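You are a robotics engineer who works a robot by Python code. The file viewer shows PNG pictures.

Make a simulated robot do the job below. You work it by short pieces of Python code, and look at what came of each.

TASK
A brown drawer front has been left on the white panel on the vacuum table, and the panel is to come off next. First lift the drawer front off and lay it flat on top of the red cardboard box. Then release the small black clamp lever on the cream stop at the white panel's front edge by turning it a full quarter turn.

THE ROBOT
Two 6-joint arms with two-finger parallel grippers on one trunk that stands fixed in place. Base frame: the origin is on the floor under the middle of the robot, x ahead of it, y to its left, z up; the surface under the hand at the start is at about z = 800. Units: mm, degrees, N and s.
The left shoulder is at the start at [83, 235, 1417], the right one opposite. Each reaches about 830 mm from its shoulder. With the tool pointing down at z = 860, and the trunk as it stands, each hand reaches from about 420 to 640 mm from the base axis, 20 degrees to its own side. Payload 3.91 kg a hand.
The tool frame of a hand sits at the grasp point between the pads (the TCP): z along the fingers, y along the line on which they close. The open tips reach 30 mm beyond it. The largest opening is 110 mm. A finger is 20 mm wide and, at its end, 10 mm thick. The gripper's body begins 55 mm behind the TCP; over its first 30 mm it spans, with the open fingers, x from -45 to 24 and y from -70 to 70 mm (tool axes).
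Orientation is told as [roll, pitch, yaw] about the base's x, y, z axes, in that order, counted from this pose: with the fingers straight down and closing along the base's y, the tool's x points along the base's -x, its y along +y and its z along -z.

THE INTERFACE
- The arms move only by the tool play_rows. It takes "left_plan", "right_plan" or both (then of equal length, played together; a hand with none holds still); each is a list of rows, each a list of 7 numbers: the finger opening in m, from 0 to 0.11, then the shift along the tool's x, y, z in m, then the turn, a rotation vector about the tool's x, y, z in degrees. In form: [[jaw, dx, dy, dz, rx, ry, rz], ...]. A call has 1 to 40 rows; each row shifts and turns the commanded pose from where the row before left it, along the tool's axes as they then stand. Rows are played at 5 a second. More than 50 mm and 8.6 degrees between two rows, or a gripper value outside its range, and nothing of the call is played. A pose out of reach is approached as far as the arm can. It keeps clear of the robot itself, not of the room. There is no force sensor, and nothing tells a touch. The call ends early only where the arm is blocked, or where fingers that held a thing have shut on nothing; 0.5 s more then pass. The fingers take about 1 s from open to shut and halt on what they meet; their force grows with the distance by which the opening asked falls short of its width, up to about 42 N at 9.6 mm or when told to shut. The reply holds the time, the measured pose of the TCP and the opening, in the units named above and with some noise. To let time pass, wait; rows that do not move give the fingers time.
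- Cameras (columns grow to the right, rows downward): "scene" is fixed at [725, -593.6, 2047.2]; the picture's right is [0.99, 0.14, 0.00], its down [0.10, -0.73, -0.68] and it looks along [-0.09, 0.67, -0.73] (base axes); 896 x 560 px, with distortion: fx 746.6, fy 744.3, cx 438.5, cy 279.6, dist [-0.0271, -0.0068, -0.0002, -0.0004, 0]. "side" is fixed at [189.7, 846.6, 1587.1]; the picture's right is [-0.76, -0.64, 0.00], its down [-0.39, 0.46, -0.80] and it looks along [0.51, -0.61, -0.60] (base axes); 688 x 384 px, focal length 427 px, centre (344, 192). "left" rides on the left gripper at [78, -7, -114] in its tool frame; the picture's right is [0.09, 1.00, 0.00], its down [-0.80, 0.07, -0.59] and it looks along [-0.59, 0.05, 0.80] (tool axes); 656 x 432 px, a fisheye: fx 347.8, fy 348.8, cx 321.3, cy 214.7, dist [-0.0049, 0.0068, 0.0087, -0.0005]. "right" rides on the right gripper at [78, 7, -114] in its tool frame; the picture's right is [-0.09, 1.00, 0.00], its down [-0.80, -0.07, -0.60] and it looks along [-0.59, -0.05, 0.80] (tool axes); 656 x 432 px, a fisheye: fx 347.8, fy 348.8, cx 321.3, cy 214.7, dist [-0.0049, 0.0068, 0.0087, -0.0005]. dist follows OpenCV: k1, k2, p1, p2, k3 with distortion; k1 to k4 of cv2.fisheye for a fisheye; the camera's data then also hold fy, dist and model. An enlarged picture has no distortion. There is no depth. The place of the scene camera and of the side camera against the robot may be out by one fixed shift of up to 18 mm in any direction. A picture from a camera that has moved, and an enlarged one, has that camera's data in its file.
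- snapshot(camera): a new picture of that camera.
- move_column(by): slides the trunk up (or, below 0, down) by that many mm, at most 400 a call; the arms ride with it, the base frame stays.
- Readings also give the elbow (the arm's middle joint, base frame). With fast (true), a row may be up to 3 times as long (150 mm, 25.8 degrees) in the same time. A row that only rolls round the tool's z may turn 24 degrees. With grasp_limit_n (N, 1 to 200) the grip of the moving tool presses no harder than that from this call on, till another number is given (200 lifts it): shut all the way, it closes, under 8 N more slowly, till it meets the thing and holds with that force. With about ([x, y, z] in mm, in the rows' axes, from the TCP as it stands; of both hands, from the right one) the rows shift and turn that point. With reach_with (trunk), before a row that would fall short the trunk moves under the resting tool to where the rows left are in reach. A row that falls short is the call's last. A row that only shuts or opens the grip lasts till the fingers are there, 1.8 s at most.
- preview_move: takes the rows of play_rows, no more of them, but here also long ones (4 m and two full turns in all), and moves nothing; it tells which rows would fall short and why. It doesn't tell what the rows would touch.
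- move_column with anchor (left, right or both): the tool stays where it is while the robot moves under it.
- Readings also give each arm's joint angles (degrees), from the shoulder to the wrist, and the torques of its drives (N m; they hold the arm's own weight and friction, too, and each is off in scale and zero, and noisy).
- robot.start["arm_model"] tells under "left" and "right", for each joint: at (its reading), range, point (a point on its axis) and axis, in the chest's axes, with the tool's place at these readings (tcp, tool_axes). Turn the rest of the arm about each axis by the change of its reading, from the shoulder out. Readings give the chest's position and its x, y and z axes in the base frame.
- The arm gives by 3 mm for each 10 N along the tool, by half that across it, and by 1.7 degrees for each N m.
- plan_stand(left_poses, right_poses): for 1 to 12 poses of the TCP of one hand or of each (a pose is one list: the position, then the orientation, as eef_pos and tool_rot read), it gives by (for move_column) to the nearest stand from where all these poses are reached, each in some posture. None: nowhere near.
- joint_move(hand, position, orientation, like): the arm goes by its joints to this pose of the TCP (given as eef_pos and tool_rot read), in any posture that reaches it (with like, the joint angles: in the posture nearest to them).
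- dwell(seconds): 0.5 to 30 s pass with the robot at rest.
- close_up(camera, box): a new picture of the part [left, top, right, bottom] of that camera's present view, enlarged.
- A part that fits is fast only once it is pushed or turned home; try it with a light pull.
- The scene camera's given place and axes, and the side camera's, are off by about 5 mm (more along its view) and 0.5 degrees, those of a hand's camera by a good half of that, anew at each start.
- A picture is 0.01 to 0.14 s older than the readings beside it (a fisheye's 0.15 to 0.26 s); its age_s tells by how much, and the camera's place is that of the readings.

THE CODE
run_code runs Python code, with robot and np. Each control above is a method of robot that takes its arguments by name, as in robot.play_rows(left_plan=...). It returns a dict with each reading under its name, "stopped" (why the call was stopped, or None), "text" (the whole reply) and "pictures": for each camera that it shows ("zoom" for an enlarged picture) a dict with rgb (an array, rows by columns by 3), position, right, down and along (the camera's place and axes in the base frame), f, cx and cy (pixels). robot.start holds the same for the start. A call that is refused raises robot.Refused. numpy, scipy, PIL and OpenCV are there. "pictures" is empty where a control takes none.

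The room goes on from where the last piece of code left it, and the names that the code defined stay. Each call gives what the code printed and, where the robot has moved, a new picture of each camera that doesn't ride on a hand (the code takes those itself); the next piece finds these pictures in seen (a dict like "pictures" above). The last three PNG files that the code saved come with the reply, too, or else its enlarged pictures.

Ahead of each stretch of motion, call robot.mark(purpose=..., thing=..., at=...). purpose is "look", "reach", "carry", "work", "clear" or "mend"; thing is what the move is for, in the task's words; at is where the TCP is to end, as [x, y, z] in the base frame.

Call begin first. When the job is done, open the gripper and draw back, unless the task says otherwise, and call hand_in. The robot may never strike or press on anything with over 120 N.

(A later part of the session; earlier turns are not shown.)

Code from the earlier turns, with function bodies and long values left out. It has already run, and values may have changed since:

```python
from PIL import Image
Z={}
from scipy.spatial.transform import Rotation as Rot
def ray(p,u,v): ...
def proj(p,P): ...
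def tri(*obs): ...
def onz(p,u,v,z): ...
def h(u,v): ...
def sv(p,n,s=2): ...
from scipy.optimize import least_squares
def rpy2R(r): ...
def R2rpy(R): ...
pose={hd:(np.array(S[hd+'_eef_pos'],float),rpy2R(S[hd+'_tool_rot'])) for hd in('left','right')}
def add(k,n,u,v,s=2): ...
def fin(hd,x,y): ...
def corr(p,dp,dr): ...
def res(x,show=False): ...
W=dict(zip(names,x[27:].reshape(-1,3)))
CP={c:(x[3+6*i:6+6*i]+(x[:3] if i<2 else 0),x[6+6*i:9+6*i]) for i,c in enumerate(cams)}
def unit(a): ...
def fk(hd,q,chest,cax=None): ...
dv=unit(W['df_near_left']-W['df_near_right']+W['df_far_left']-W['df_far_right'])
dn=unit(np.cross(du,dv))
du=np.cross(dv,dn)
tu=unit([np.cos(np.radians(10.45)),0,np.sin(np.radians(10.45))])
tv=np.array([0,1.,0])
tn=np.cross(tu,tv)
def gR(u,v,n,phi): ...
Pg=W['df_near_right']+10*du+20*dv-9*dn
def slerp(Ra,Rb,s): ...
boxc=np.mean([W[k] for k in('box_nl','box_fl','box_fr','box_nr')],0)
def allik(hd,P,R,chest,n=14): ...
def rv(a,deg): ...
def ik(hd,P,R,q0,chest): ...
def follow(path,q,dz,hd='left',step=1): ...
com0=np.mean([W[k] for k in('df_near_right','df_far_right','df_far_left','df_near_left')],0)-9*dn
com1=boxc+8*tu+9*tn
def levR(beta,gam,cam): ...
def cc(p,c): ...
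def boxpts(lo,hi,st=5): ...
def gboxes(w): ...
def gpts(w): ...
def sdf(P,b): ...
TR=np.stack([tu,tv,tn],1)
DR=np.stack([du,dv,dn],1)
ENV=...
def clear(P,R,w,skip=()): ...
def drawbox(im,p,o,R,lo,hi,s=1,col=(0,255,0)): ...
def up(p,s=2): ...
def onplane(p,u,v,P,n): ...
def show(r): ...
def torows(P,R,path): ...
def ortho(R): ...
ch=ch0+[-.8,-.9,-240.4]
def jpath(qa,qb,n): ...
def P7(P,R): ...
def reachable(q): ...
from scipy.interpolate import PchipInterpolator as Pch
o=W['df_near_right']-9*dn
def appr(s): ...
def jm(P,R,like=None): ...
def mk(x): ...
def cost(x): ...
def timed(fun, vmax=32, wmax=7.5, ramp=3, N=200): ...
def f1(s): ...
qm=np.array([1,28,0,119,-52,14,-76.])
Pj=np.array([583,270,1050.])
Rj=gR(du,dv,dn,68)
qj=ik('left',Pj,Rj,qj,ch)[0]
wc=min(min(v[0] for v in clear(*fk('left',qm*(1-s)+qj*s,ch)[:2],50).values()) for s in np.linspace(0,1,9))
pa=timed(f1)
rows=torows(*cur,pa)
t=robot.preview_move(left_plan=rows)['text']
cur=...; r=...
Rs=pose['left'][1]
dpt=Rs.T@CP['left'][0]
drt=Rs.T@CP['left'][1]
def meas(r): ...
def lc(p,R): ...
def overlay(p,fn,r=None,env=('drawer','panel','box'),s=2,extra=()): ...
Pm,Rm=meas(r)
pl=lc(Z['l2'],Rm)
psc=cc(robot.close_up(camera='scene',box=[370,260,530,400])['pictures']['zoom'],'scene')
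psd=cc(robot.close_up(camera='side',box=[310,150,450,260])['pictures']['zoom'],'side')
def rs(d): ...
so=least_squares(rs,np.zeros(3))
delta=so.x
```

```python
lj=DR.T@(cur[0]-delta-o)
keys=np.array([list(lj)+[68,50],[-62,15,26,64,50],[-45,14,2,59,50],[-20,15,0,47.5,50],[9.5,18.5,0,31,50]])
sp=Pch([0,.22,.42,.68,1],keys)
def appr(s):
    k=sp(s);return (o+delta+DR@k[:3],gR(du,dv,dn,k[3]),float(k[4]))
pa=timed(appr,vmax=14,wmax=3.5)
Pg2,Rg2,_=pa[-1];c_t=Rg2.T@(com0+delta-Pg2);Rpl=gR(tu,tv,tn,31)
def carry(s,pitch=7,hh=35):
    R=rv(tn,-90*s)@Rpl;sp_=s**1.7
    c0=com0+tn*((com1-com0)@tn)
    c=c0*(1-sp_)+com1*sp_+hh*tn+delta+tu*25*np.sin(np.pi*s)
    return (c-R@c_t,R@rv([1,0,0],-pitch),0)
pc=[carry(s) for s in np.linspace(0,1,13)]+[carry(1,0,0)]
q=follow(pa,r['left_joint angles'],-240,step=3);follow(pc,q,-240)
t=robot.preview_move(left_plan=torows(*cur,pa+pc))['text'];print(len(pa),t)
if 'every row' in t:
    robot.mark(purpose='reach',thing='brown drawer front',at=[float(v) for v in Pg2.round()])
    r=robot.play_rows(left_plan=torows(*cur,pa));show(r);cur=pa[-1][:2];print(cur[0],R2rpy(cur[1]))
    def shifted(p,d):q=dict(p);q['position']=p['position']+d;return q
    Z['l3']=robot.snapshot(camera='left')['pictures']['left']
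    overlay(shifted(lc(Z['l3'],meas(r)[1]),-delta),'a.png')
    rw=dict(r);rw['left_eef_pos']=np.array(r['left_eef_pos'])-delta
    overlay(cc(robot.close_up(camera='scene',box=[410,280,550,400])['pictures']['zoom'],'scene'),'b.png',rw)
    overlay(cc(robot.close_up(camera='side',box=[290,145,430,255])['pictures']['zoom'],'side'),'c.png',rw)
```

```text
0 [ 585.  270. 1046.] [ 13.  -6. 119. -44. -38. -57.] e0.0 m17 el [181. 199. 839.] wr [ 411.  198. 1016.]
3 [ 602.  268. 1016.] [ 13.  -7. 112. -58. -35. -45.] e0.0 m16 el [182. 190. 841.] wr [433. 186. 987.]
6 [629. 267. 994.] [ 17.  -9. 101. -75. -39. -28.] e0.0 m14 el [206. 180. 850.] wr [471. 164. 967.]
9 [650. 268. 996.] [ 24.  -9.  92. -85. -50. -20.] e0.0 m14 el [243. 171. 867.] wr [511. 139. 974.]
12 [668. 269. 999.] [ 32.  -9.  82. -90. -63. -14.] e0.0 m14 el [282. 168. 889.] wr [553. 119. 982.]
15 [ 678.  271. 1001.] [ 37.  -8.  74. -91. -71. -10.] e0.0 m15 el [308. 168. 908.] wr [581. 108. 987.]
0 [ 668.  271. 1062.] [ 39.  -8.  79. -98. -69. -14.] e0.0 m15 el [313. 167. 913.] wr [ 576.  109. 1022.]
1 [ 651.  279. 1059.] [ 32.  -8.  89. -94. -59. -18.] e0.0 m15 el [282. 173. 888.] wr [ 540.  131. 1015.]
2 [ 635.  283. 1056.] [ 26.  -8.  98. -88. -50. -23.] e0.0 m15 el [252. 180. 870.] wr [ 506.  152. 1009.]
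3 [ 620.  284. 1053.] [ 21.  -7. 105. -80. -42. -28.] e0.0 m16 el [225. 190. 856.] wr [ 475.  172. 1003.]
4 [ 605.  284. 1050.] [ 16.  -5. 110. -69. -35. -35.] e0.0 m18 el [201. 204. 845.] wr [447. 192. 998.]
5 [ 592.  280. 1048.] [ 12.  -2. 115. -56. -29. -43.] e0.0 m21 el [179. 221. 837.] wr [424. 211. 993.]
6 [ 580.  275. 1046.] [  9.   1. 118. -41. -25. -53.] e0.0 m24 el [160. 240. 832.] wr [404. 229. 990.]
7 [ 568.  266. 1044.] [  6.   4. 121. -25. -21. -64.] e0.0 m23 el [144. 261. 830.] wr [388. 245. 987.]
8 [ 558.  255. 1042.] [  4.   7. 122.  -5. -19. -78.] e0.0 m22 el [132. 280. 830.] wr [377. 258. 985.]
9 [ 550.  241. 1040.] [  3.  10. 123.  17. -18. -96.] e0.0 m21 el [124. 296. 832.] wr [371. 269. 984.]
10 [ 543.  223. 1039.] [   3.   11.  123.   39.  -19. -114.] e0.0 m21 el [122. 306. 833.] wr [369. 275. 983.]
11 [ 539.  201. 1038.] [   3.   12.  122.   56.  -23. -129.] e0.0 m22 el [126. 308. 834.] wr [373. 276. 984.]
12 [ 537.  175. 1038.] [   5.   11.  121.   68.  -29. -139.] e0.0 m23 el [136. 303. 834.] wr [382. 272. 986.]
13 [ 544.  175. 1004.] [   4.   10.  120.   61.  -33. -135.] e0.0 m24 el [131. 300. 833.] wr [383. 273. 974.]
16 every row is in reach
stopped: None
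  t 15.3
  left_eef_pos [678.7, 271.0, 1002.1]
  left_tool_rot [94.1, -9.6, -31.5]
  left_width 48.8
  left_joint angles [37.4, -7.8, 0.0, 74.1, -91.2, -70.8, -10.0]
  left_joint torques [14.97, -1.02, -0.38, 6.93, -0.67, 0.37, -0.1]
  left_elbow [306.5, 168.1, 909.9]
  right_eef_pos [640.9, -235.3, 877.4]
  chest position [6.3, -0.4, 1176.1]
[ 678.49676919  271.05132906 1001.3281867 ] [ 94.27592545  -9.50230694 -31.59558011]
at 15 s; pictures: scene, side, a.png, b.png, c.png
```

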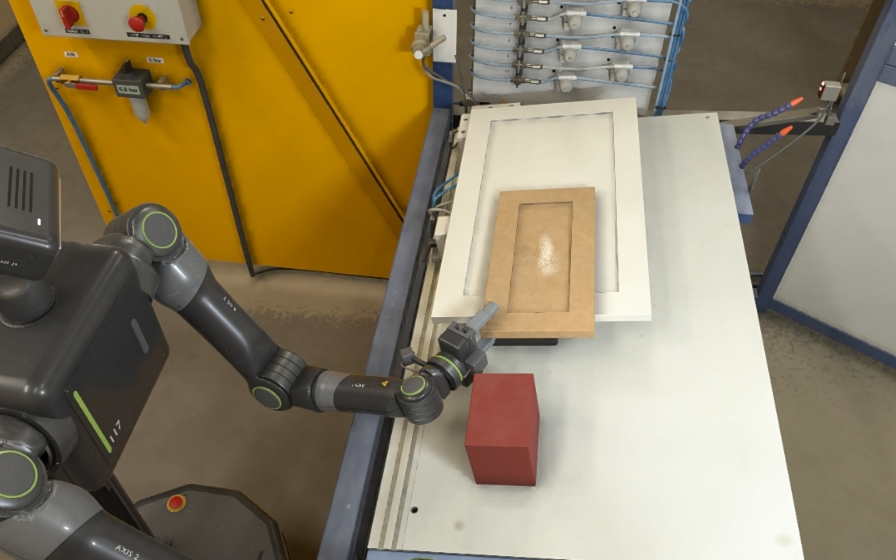

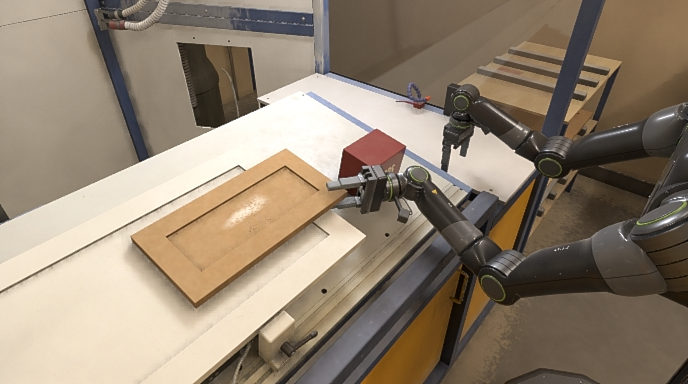

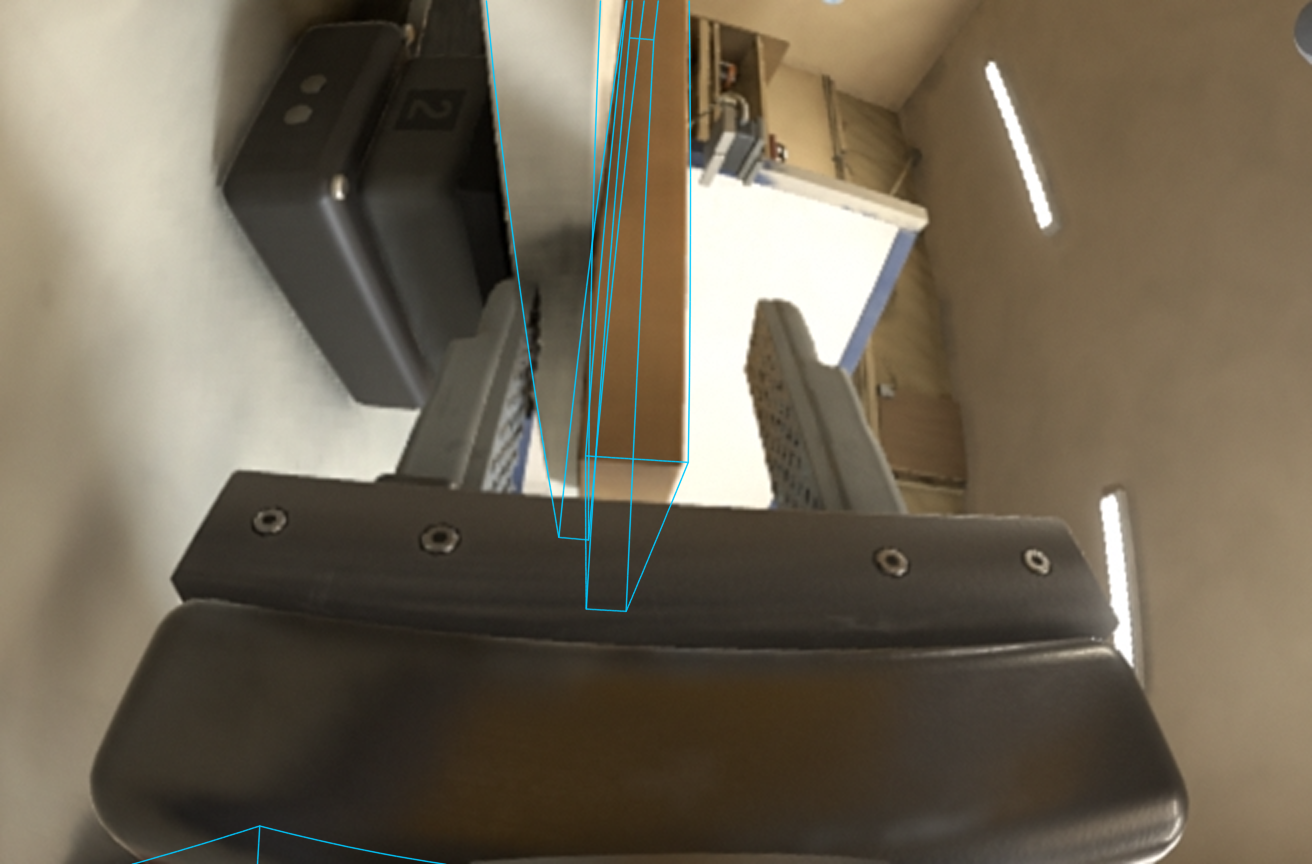

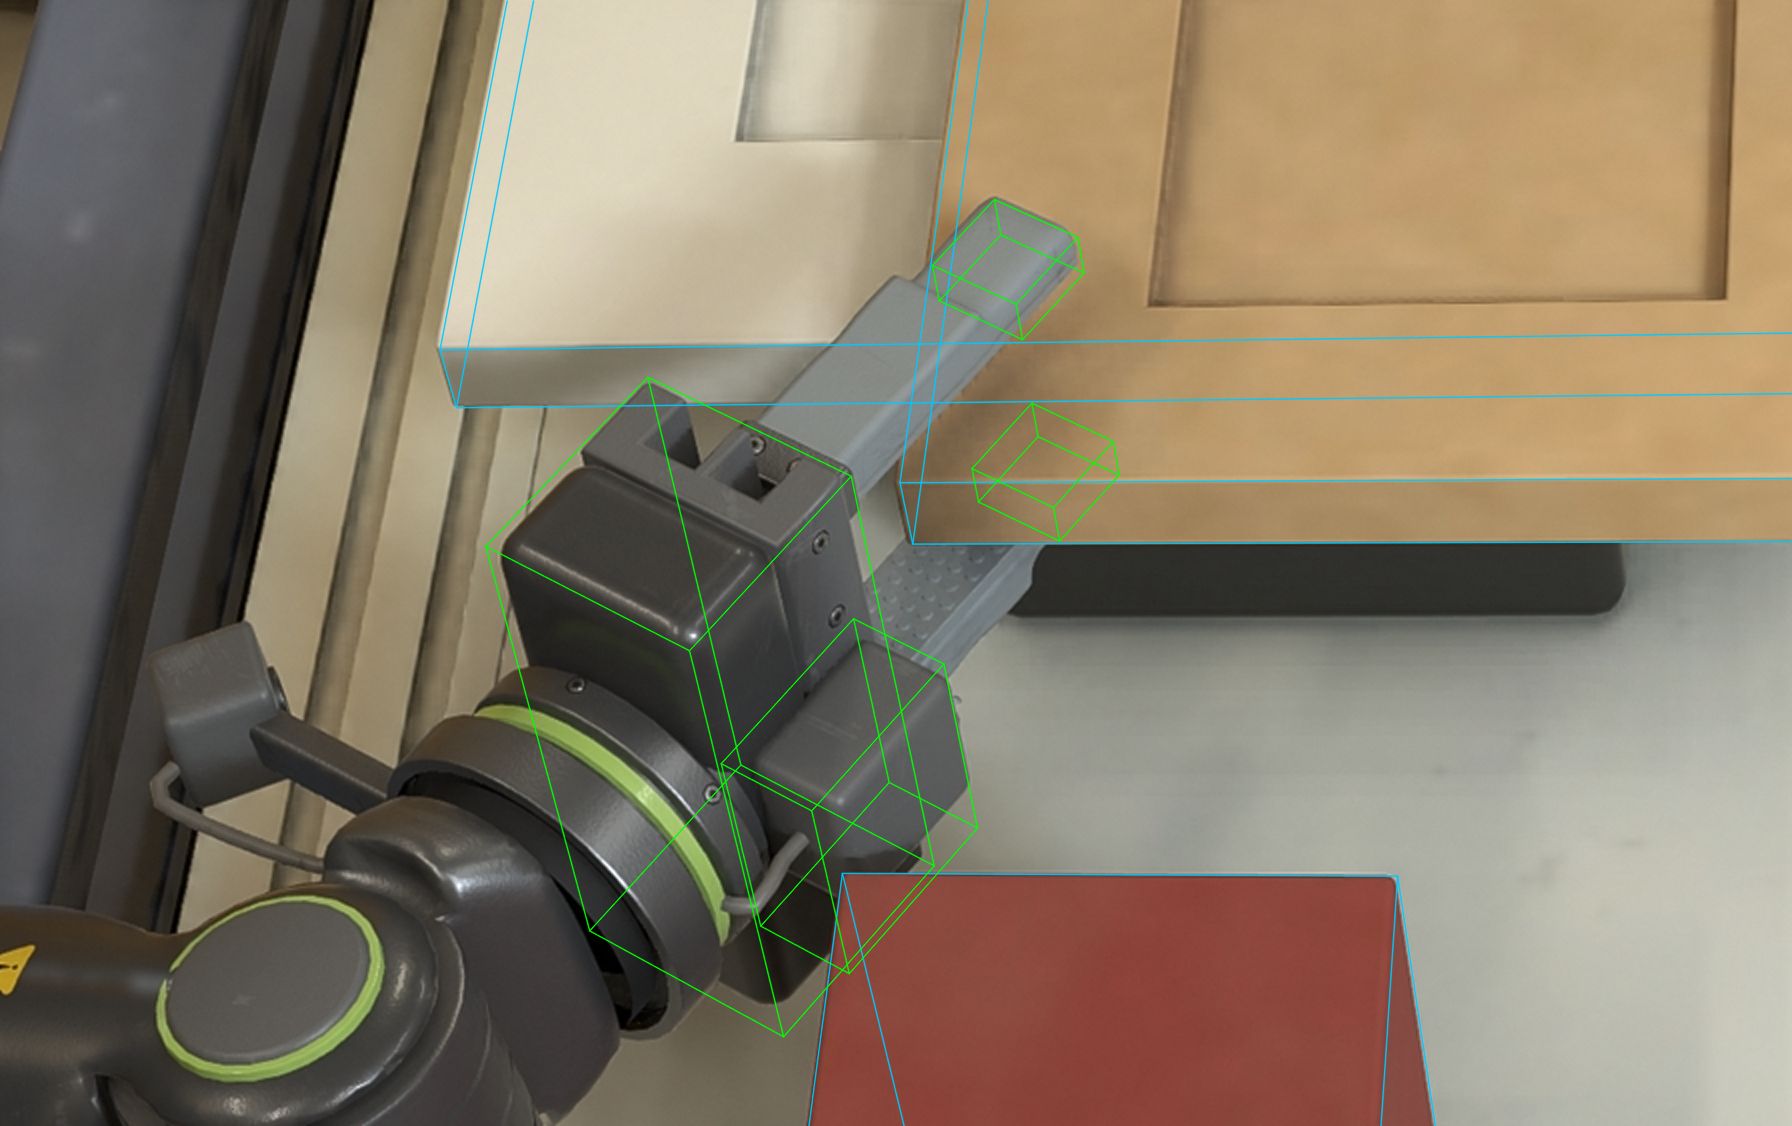

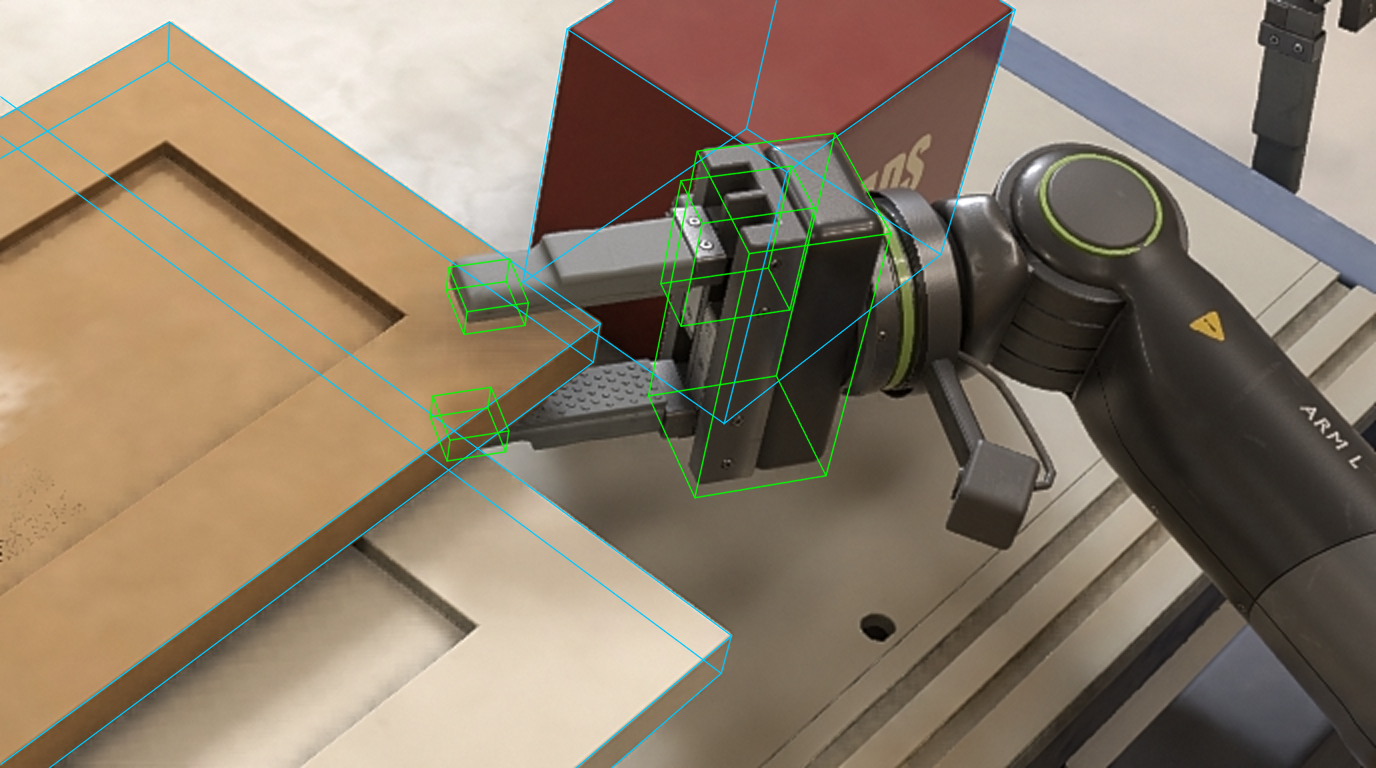

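```python
Pg3=cur[0]+2.5*dv+1.5*du-.8*dn;Rg3=cur[1]
robot.mark(purpose='reach',thing='brown drawer front',at=[float(v) for v in Pg3.round()])
r=robot.play_rows(left_plan=torows(*cur,[(Pg3,Rg3,0),(Pg3,Rg3,0),(Pg3,Rg3,0)]));show(r);cur=(Pg3,Rg3)
c_t=Rg3.T@(com0+delta-.8*dn-Pg3);print(c_t)
if r['stopped'] is None and 12<r['left_width']<20:
    Pl,Rl,_=carry(0)
    def lift(s):return (Pg3*(1-s)+Pl*s,slerp(Rg3,Rl,min(1,s*1.6)),0)
    pa=timed(lift,vmax=8,wmax=1.2)
    robot.mark(purpose='carry',thing='brown drawer front',at=[float(v) for v in carry(1,0,0)[0].round()])
    r=robot.play_rows(left_plan=torows(*cur,pa));show(r);cur=pa[-1][:2];print(cur[0],R2rpy(cur[1]))
    Z['l4']=robot.snapshot(camera='left')['pictures']['left'];sv(Z['l4'],'a.png')
    Z['sc4']=robot.close_up(camera='scene',box=[420,150,640,360])['pictures']['zoom'];sv(Z['sc4'],'b.png')
    Z['sd4']=robot.close_up(camera='side',box=[110,110,400,310])['pictures']['zoom'];sv(Z['sd4'],'c.png')
```

```text
stopped: None
  t 16.8
  left_eef_pos [681.0, 273.1, 1001.6]
  left_tool_rot [94.1, -9.5, -31.5]
  left_width 19.1
  left_joint angles [37.6, -7.4, 0.0, 73.7, -90.9, -70.8, -9.9]
  left_joint torques [17.13, -1.62, -0.57, 8.78, -1.56, 0.64, 0.0]
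  left_elbow [305.1, 167.6, 908.9]
  right_eef_pos [641.3, -234.8, 877.3]
  chest position [6.5, -0.4, 1177.4]
[1.59721747e+01 1.25451658e-01 1.99283821e+02]
stopped: None
  t 20.1
  left_eef_pos [669.8, 274.5, 1062.4]
  left_tool_rot [102.3, -9.0, -31.4]
  left_width 19.1
  left_joint angles [38.7, -7.4, 0.0, 79.3, -96.9, -69.0, -14.6]
  left_joint torques [19.77, 1.6, -0.56, 9.63, -3.57, 1.76, -0.2]
  left_elbow [309.7, 168.6, 913.1]
  right_eef_pos [642.1, -234.9, 876.9]
  chest position [9.2, 0.5, 1177.1]
[ 669.16692306  273.31393796 1062.27079085] [102.42634945  -8.94410097 -31.4247152 ]
at 20 s; pictures: scene, side, a.png, b.png, c.png
```

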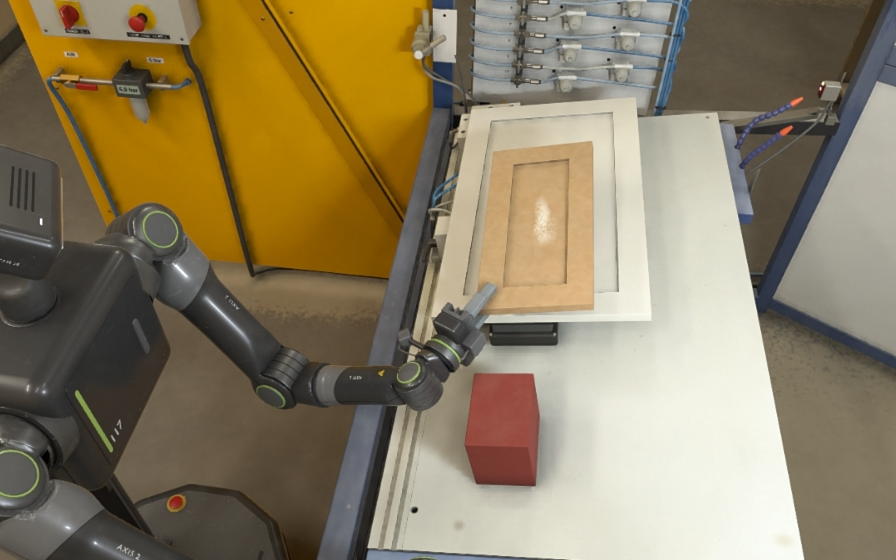

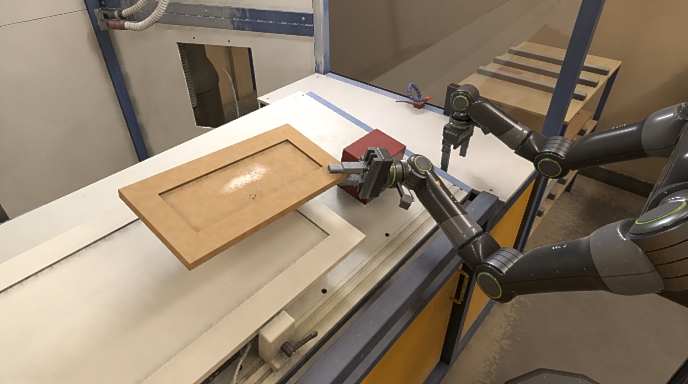

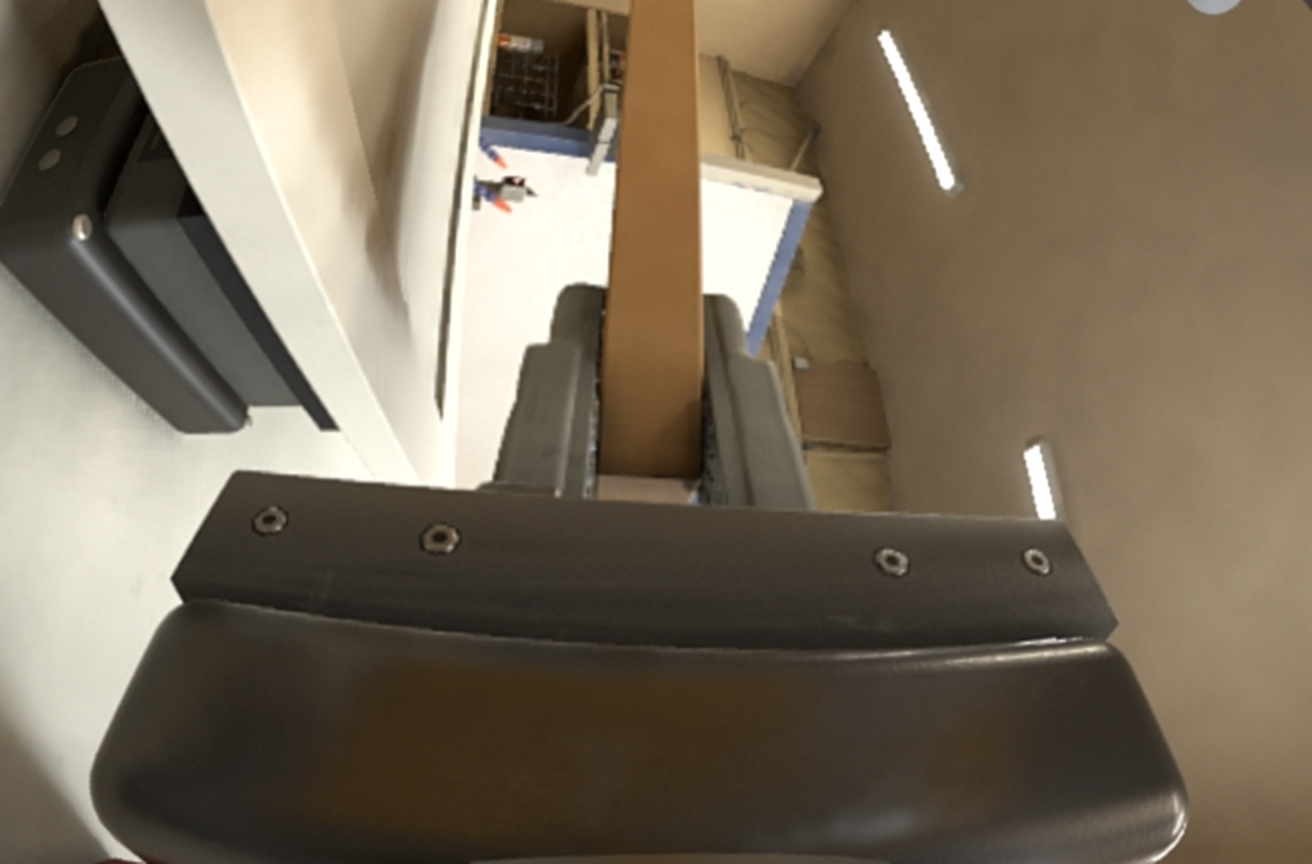

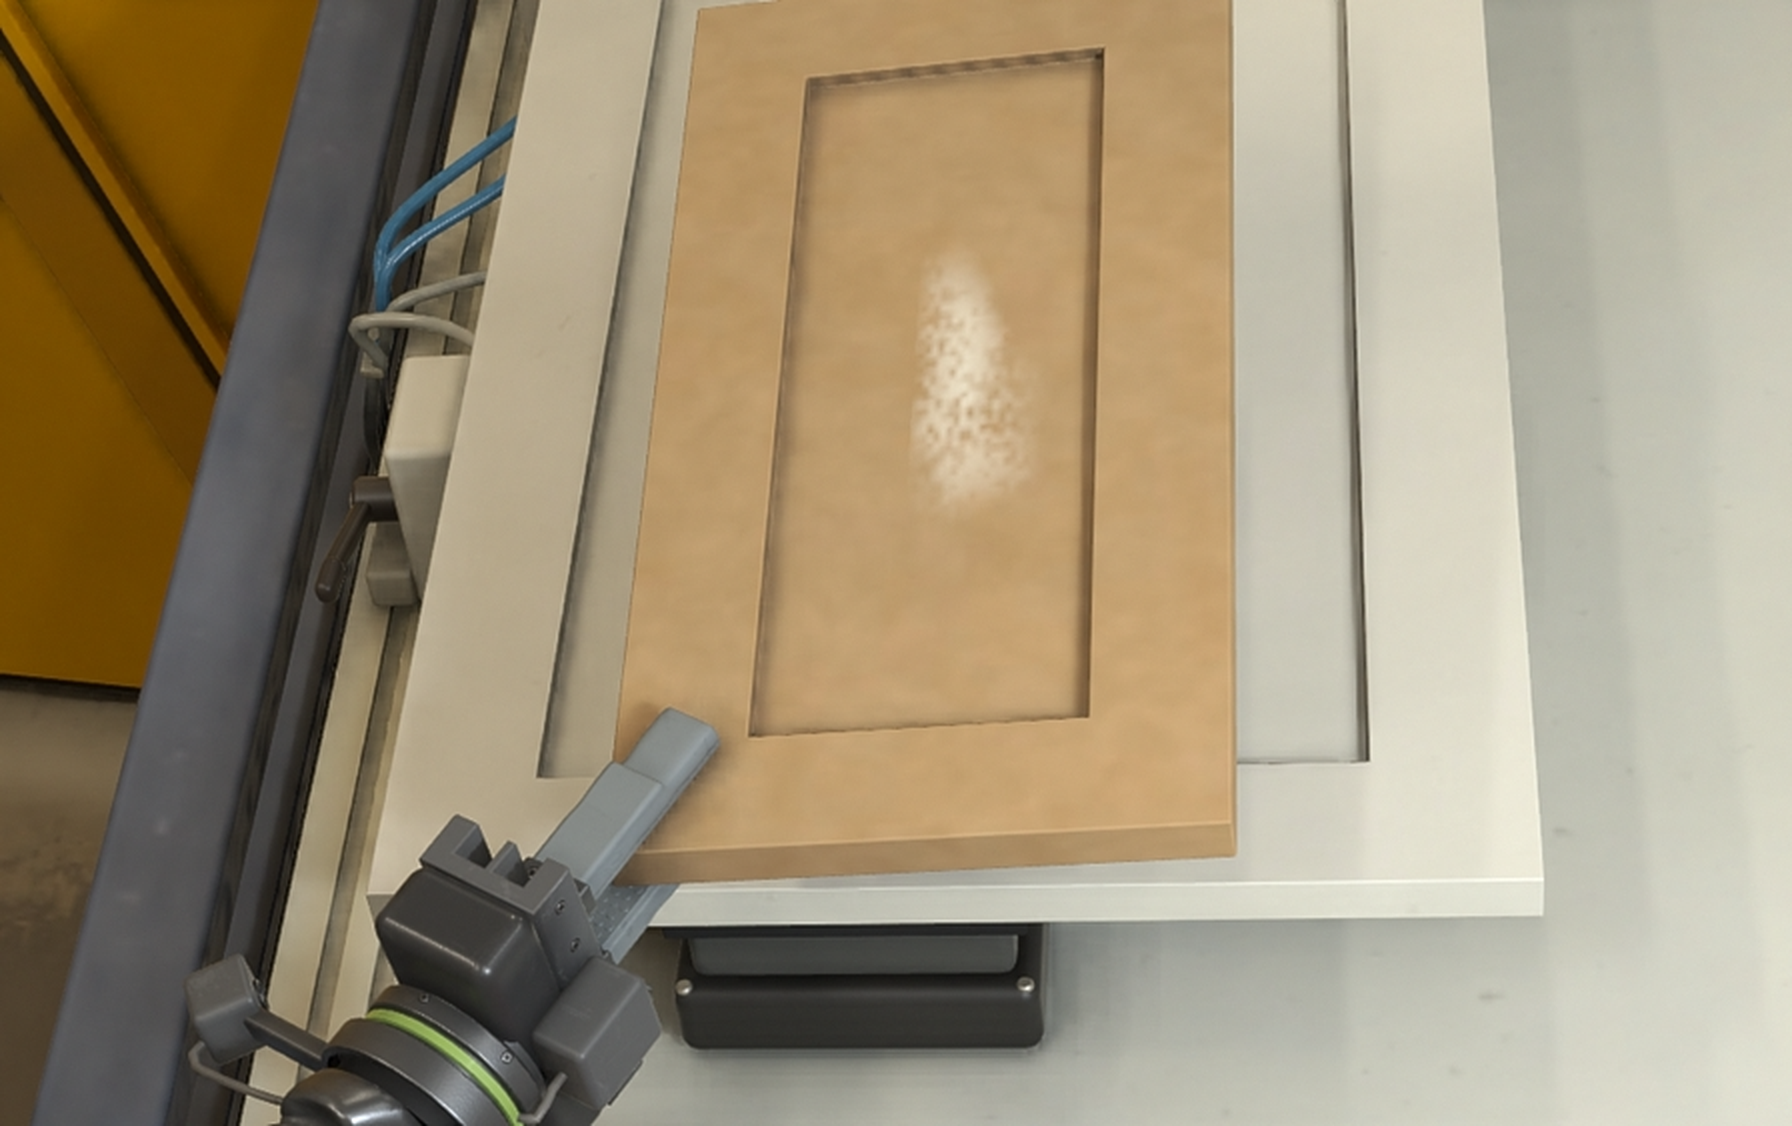

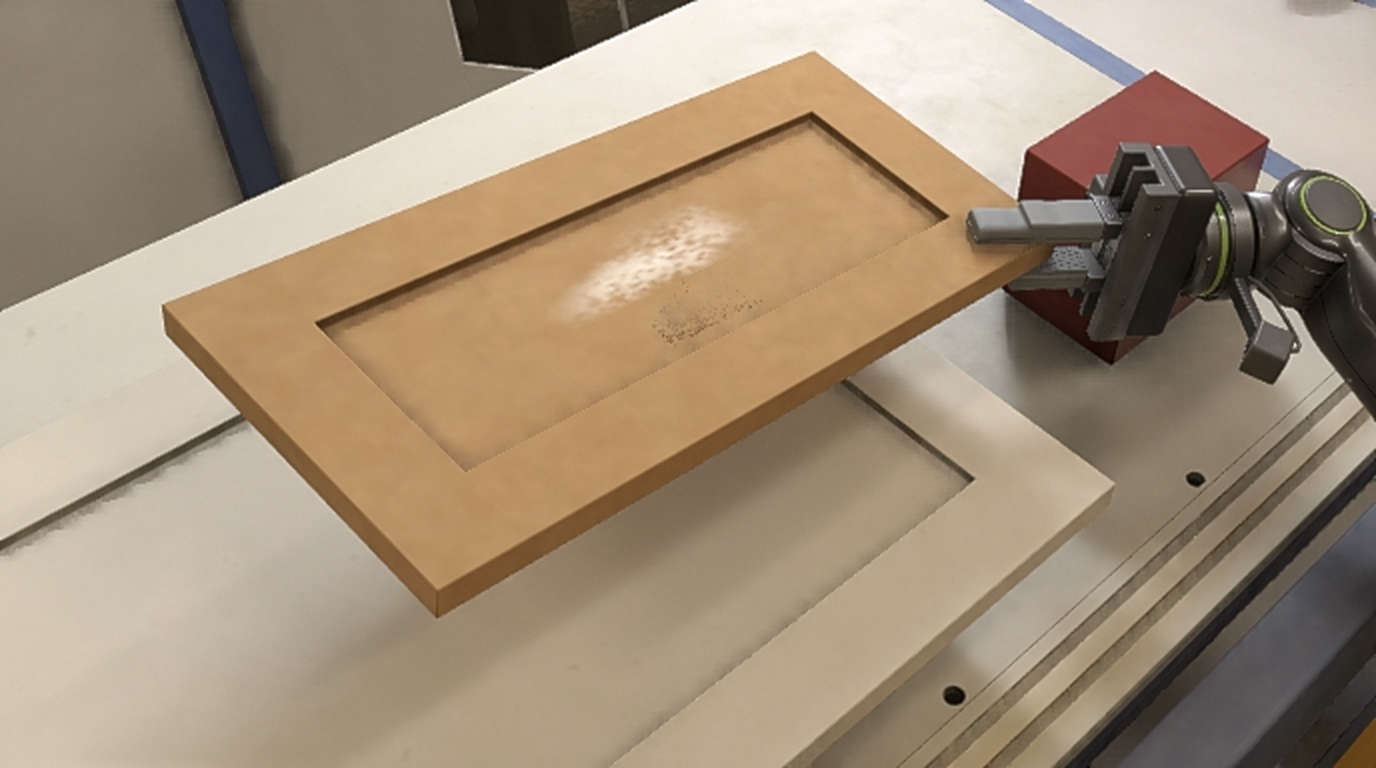

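```python
def fitdf(obs,o0,R0_):
    def f(x):
        R=Rot.from_rotvec(x[3:],degrees=True).as_matrix()@R0_;e=[]
        for p,L,uv in obs:e+=list(proj(p,o0+x[:3]+R@np.array(L,float))[0]-h(*uv))
        return e
    s=least_squares(f,np.zeros(6));print('res',np.abs(s.fun).max().round(1))
    return o0+s.x[:3],Rot.from_rotvec(s.x[3:],degrees=True).as_matrix()@R0_
a,b=cc(Z['sc4'],'scene'),cc(Z['sd4'],'side')
obs=[(a,(200,0,0),(1236,820)),(a,(0,400,0),(698,9)),(a,(45,45,0),(749,737)),(a,(155,45,0),(1089,717)),(a,(155,355,0),(1105,48)),(a,(45,355,0),(806,78)),
(b,(200,0,0),(814,51)),(b,(200,400,0),(162,305)),(b,(0,400,0),(436,591)),(b,(45,45,0),(949,215)),(b,(155,45,0),(811,112)),(b,(155,355,0),(315,322)),(b,(45,355,0),(467,472))]
od,Rd=fitdf(obs,W['df_near_right']+60*tn,TR)
print(od,Rot.from_matrix(TR.T@Rd).as_rotvec(degrees=True))
# drawer pose relative to commanded tool pose
Rrel_=cur[1].T@Rd;orel=cur[1].T@(od+delta-cur[0])
print('sag in tool',Rot.from_matrix(Rrel_@(Rg3.T@DR).T).as_rotvec(degrees=True),orel,Rg3.T@(W['df_near_right']+delta-Pg3))
```

```text
res 1.3
[ 658.42372835  252.79176448 1064.06573731] [ 5.56872394 -3.35943435 -0.10089456]
sag in tool [ 0.49643351 -0.09995141 -0.01762104] [ -1.91135939  12.17341085 -22.93357333] [ -1.38695927   9.8        -23.66593214]
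at 20 s; pictures: none, as the robot has not moved
```

```python
def sm(x):x=np.clip(x,0,1);return x*x*(3-2*x)
def f2(s):return carry(s,7-6.5*sm(s/.9),35-27*sm((s-.75)/.25))
pa=timed(f2,vmax=12,wmax=3.4,ramp=5);rows=torows(*cur,pa)
t=robot.preview_move(left_plan=rows)['text'];print(len(rows),t)
dp=boxpts([0,0,-19],[200,400,0],8)
wc=[]
for P,R,_ in pa:
    Pw=P-delta;pts=Pw+R@orel+dp@(R@Rrel_).T
    wc.append((round(min(sdf(pts,ENV[k]).min() for k in('box','panel'))),min(v[0] for v in clear(Pw,R,19,skip=('drawer',)).values())))
print(wc)
if 'every row' in t and min(min(w) for w in wc)>7:
    robot.mark(purpose='carry',thing='brown drawer front',at=[float(v) for v in carry(1,0,0)[0].round()])
    r=robot.play_rows(left_plan=rows);show(r);cur=pa[-1][:2];print(cur[0],R2rpy(cur[1]))
    Z['l5']=robot.snapshot(camera='left')['pictures']['left'];sv(Z['l5'],'a.png')
    exp=(cur[0]-delta+cur[1]@orel,cur[1]@Rrel_,[0,0,-19],[200,400,0])
    Z['sc5']=robot.close_up(camera='scene',box=[360,320,650,500])['pictures']['zoom'];overlay(cc(Z['sc5'],'scene'),'b.png',env=('box',),extra=[exp])
    Z['sd5']=robot.close_up(camera='side',box=[280,85,480,225])['pictures']['zoom'];overlay(cc(Z['sd5'],'side'),'c.png',env=('box',),extra=[exp])
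```

```text
31 every row is in reach
[(69, 15.2), (69, 19.1), (69, 26.2), (69, 36.5), (68, 45.7), (68, 41.5), (68, 37.8), (68, 34.6), (62, 31.9), (53, 29.6), (46, 28.1), (43, 28.4), (42, 30.4), (41, 33.5), (40, 37.3), (39, 41.4), (39, 45.6), (39, 49.8), (39, 53.8), (39, 57.8), (38, 61.6), (38, 65.4), (36, 69.0), (32, 72.4), (27, 76.1), (21, 75.7), (15, 70.3), (12, 67.2), (10, 63.3), (10, 60.5), (10, 59.1)]
stopped: None
  t 27.2
  left_eef_pos [543.4, 174.5, 1010.6]
  left_tool_rot [98.9, 5.7, -120.4]
  left_width 19.1
  left_joint angles [4.7, 11.2, 0.0, 120.5, 59.4, -33.0, -132.8]
  left_joint torques [12.38, -0.27, -0.29, 12.02, 1.25, 3.73, -0.29]
  left_elbow [131.4, 300.1, 837.1]
  right_eef_pos [642.0, -235.0, 876.9]
  chest position [7.0, 0.4, 1177.7]
[ 544.58056204  173.44104459 1011.83712528] [  99.48370845    5.36017334 -120.57860649]
at 27 s; pictures: scene, side, a.png, b.png, c.png
```

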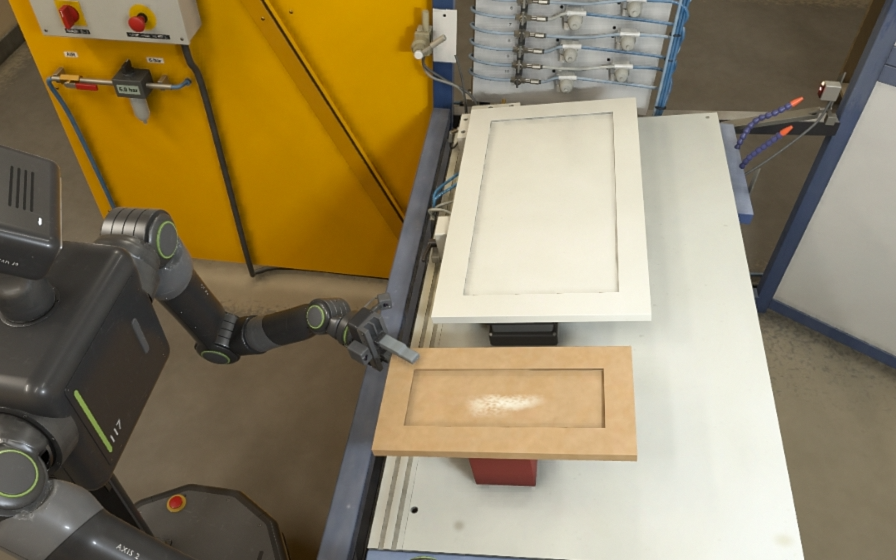

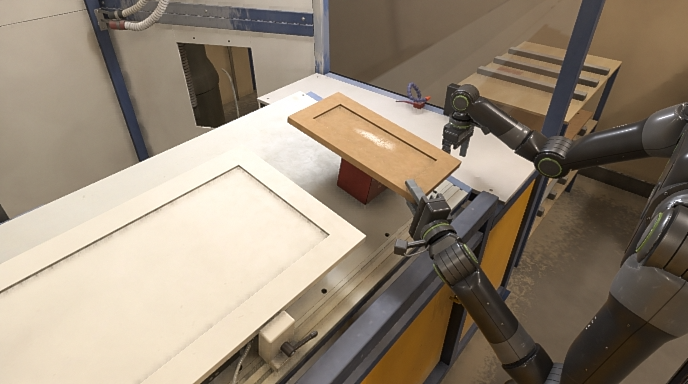

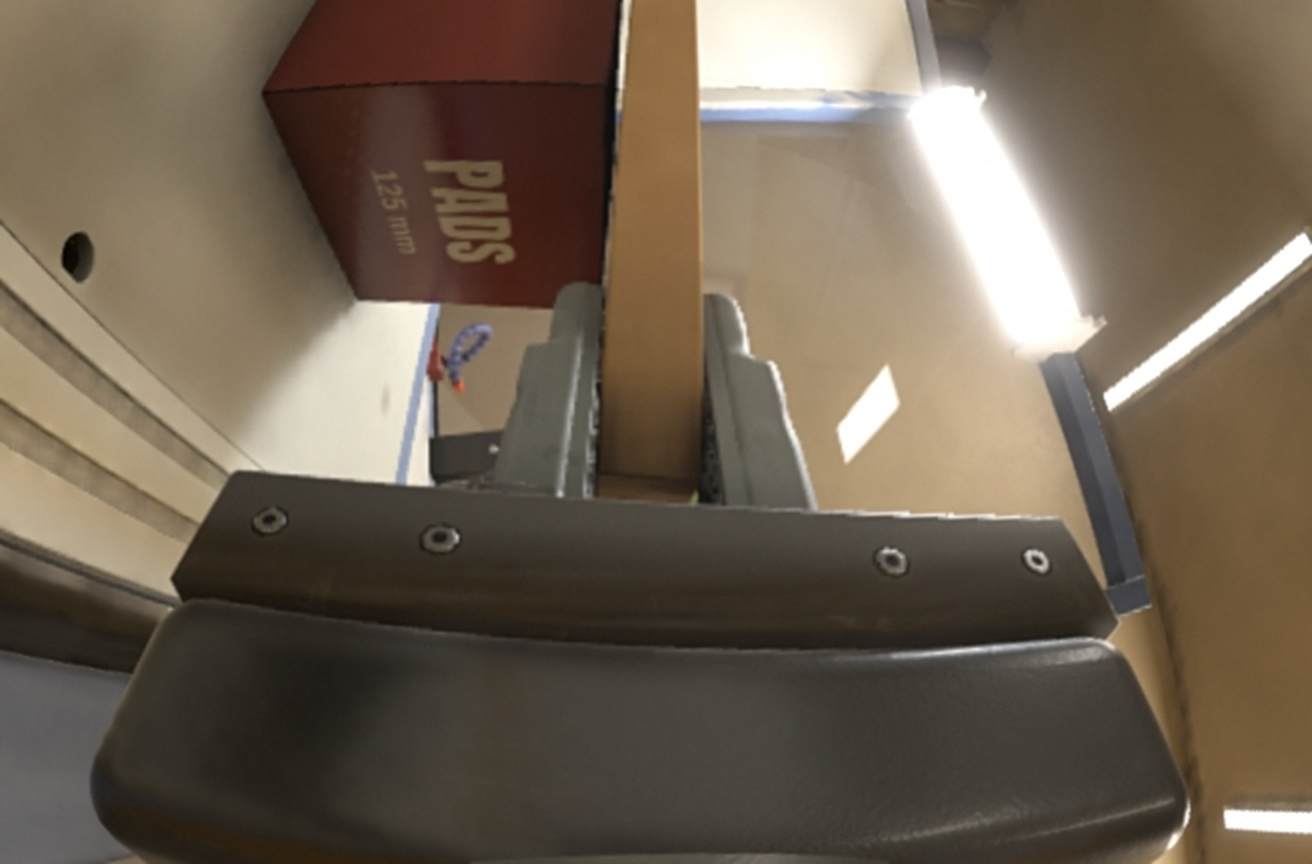

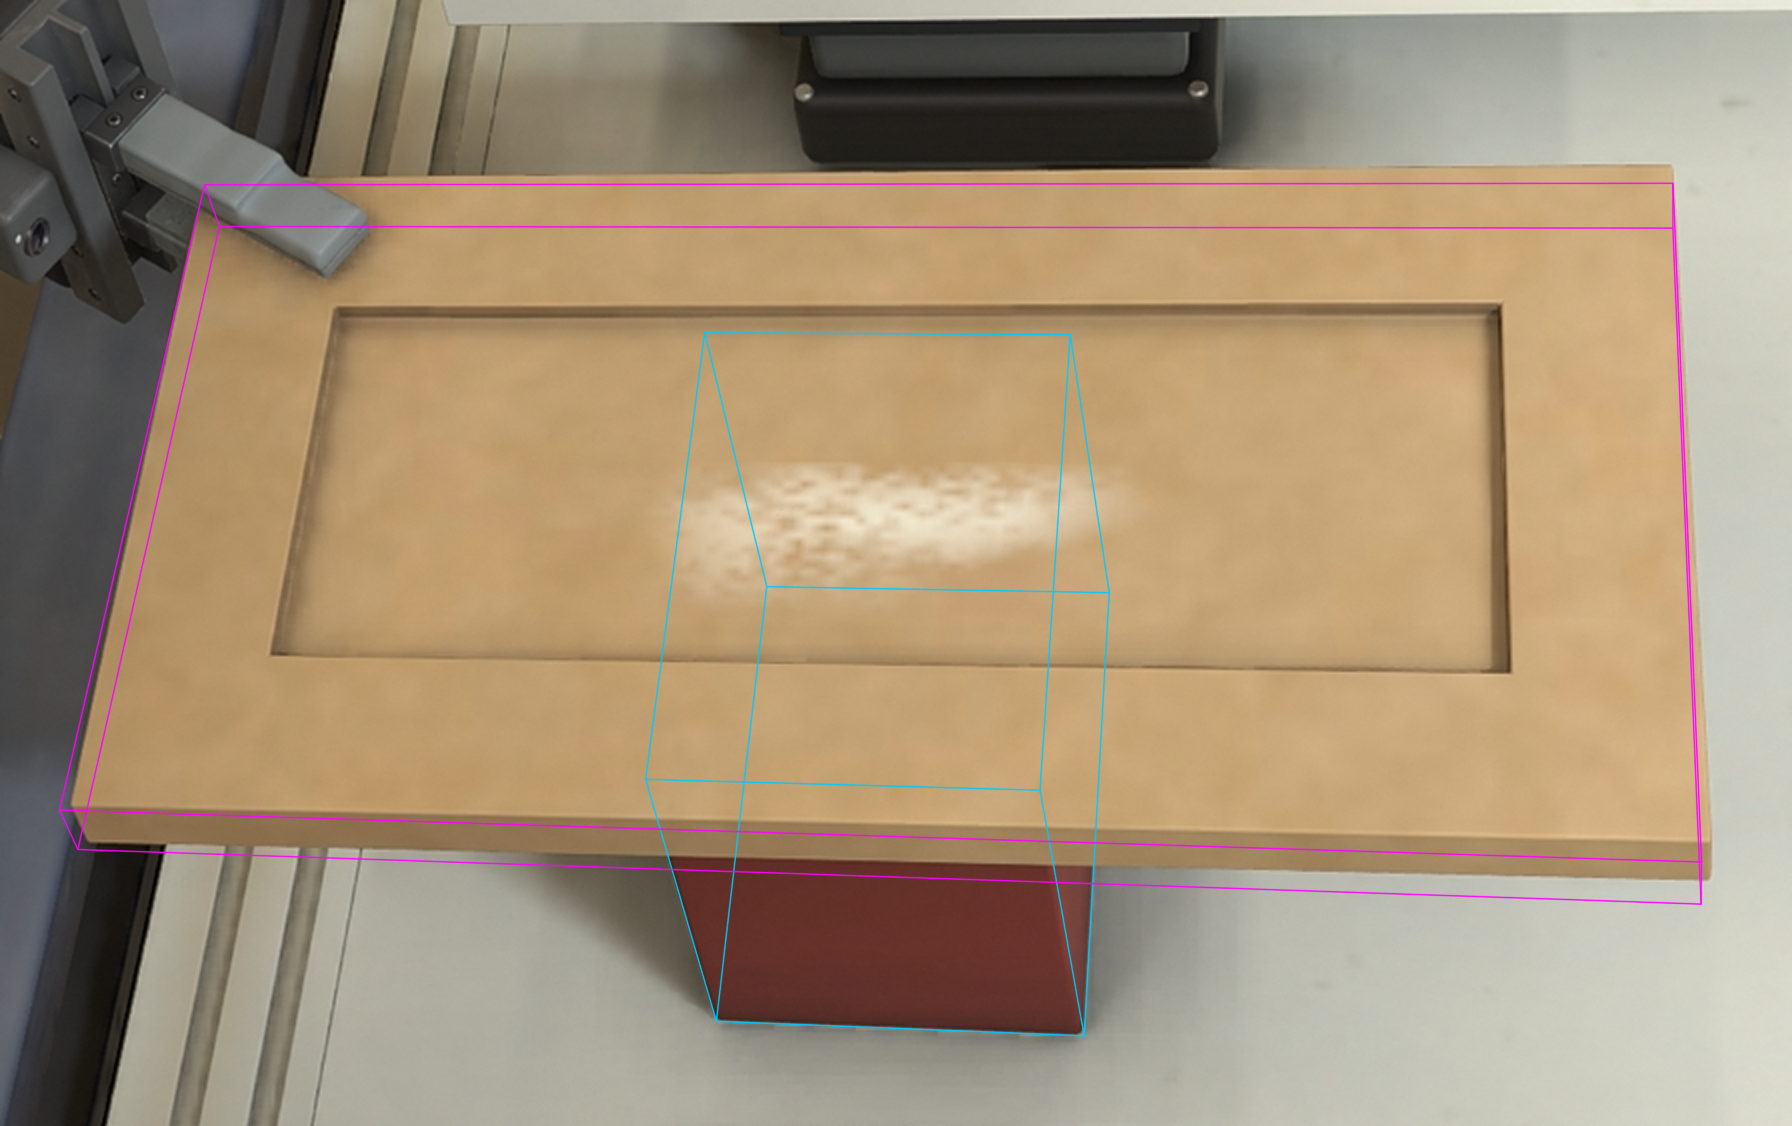

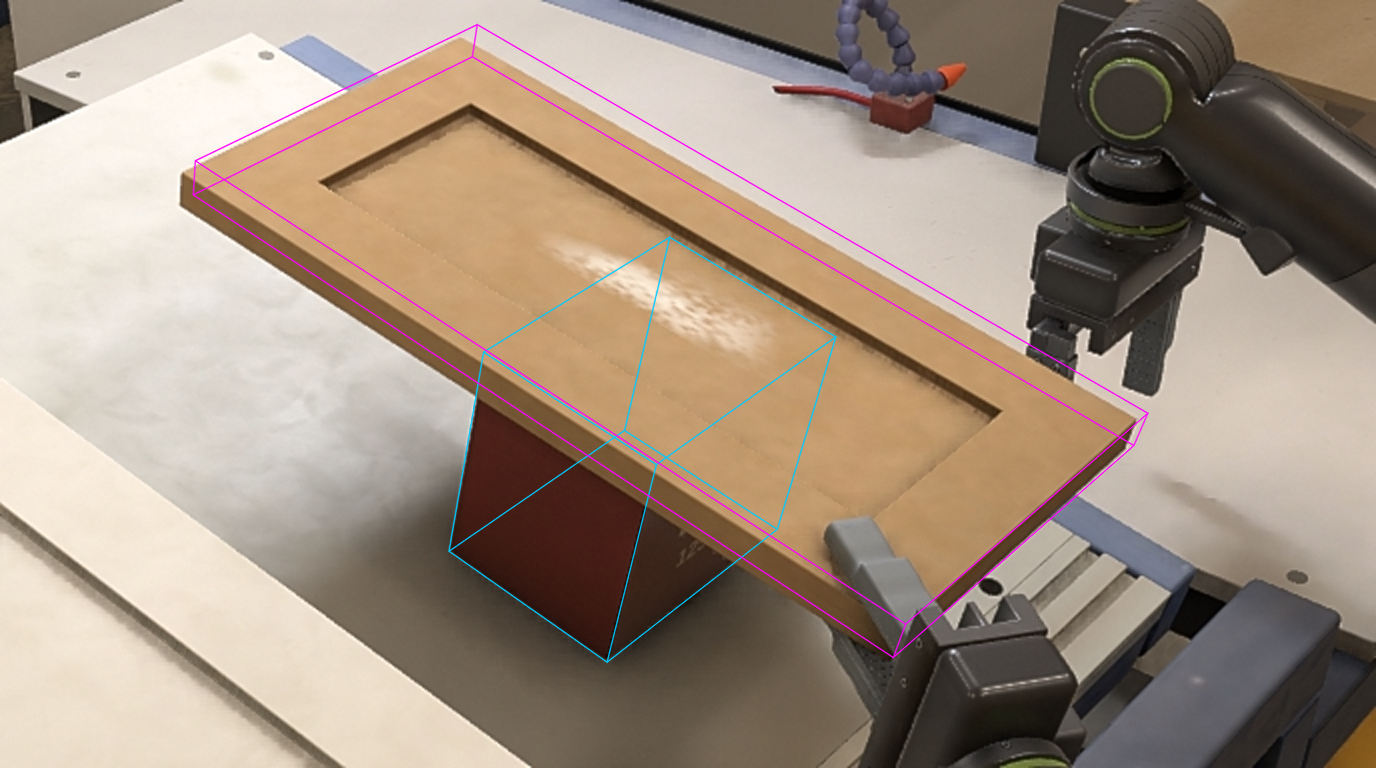

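```python
a,b=cc(Z['sc5'],'scene'),cc(Z['sd5'],'side')
obs=[(a,(200,0,0),(71,805)),(a,(0,400,0),(1672,164)),(a,(200,400,0),(1712,840)),(a,(45,45,0),(335,307)),(a,(155,45,0),(270,656)),(a,(155,355,0),(1512,673)),(a,(45,355,0),(1503,303)),
(b,(200,0,0),(1136,419)),(b,(200,400,0),(462,37)),(b,(0,400,0),(180,175)),(b,(155,45,0),(1003,411)),(b,(155,355,0),(471,103)),(b,(45,355,0),(317,182))]
od,Rd=fitdf(obs,exp[0],exp[1])
print(od,Rot.from_matrix(TR.T@Rd@rv([0,0,1],90)).as_rotvec(degrees=True))
print('bottom centre over box (u,v,n)',TR.T@(od+Rd@[100,200,-18]-boxc))
for k in('box_nl','box_fl','box_fr','box_nr'):print(k,(od+Rd@[0,0,-18]-W[k])@Rd[:,2])
zz=robot.close_up(camera='left',box=[250,0,400,150])
```

```text
res 2.1
[ 523.55696487  187.80136679 1013.80832392] [0.57505983 0.38268811 0.71678668]
bottom centre over box (u,v,n) [9.13302291 4.76435253 7.87058401]
box_nl 8.714882147703774
box_fl 7.78741172311613
box_fr 6.964485232564449
box_nr 8.069086740603709
at 27 s; pictures: 166_zoom.png
```

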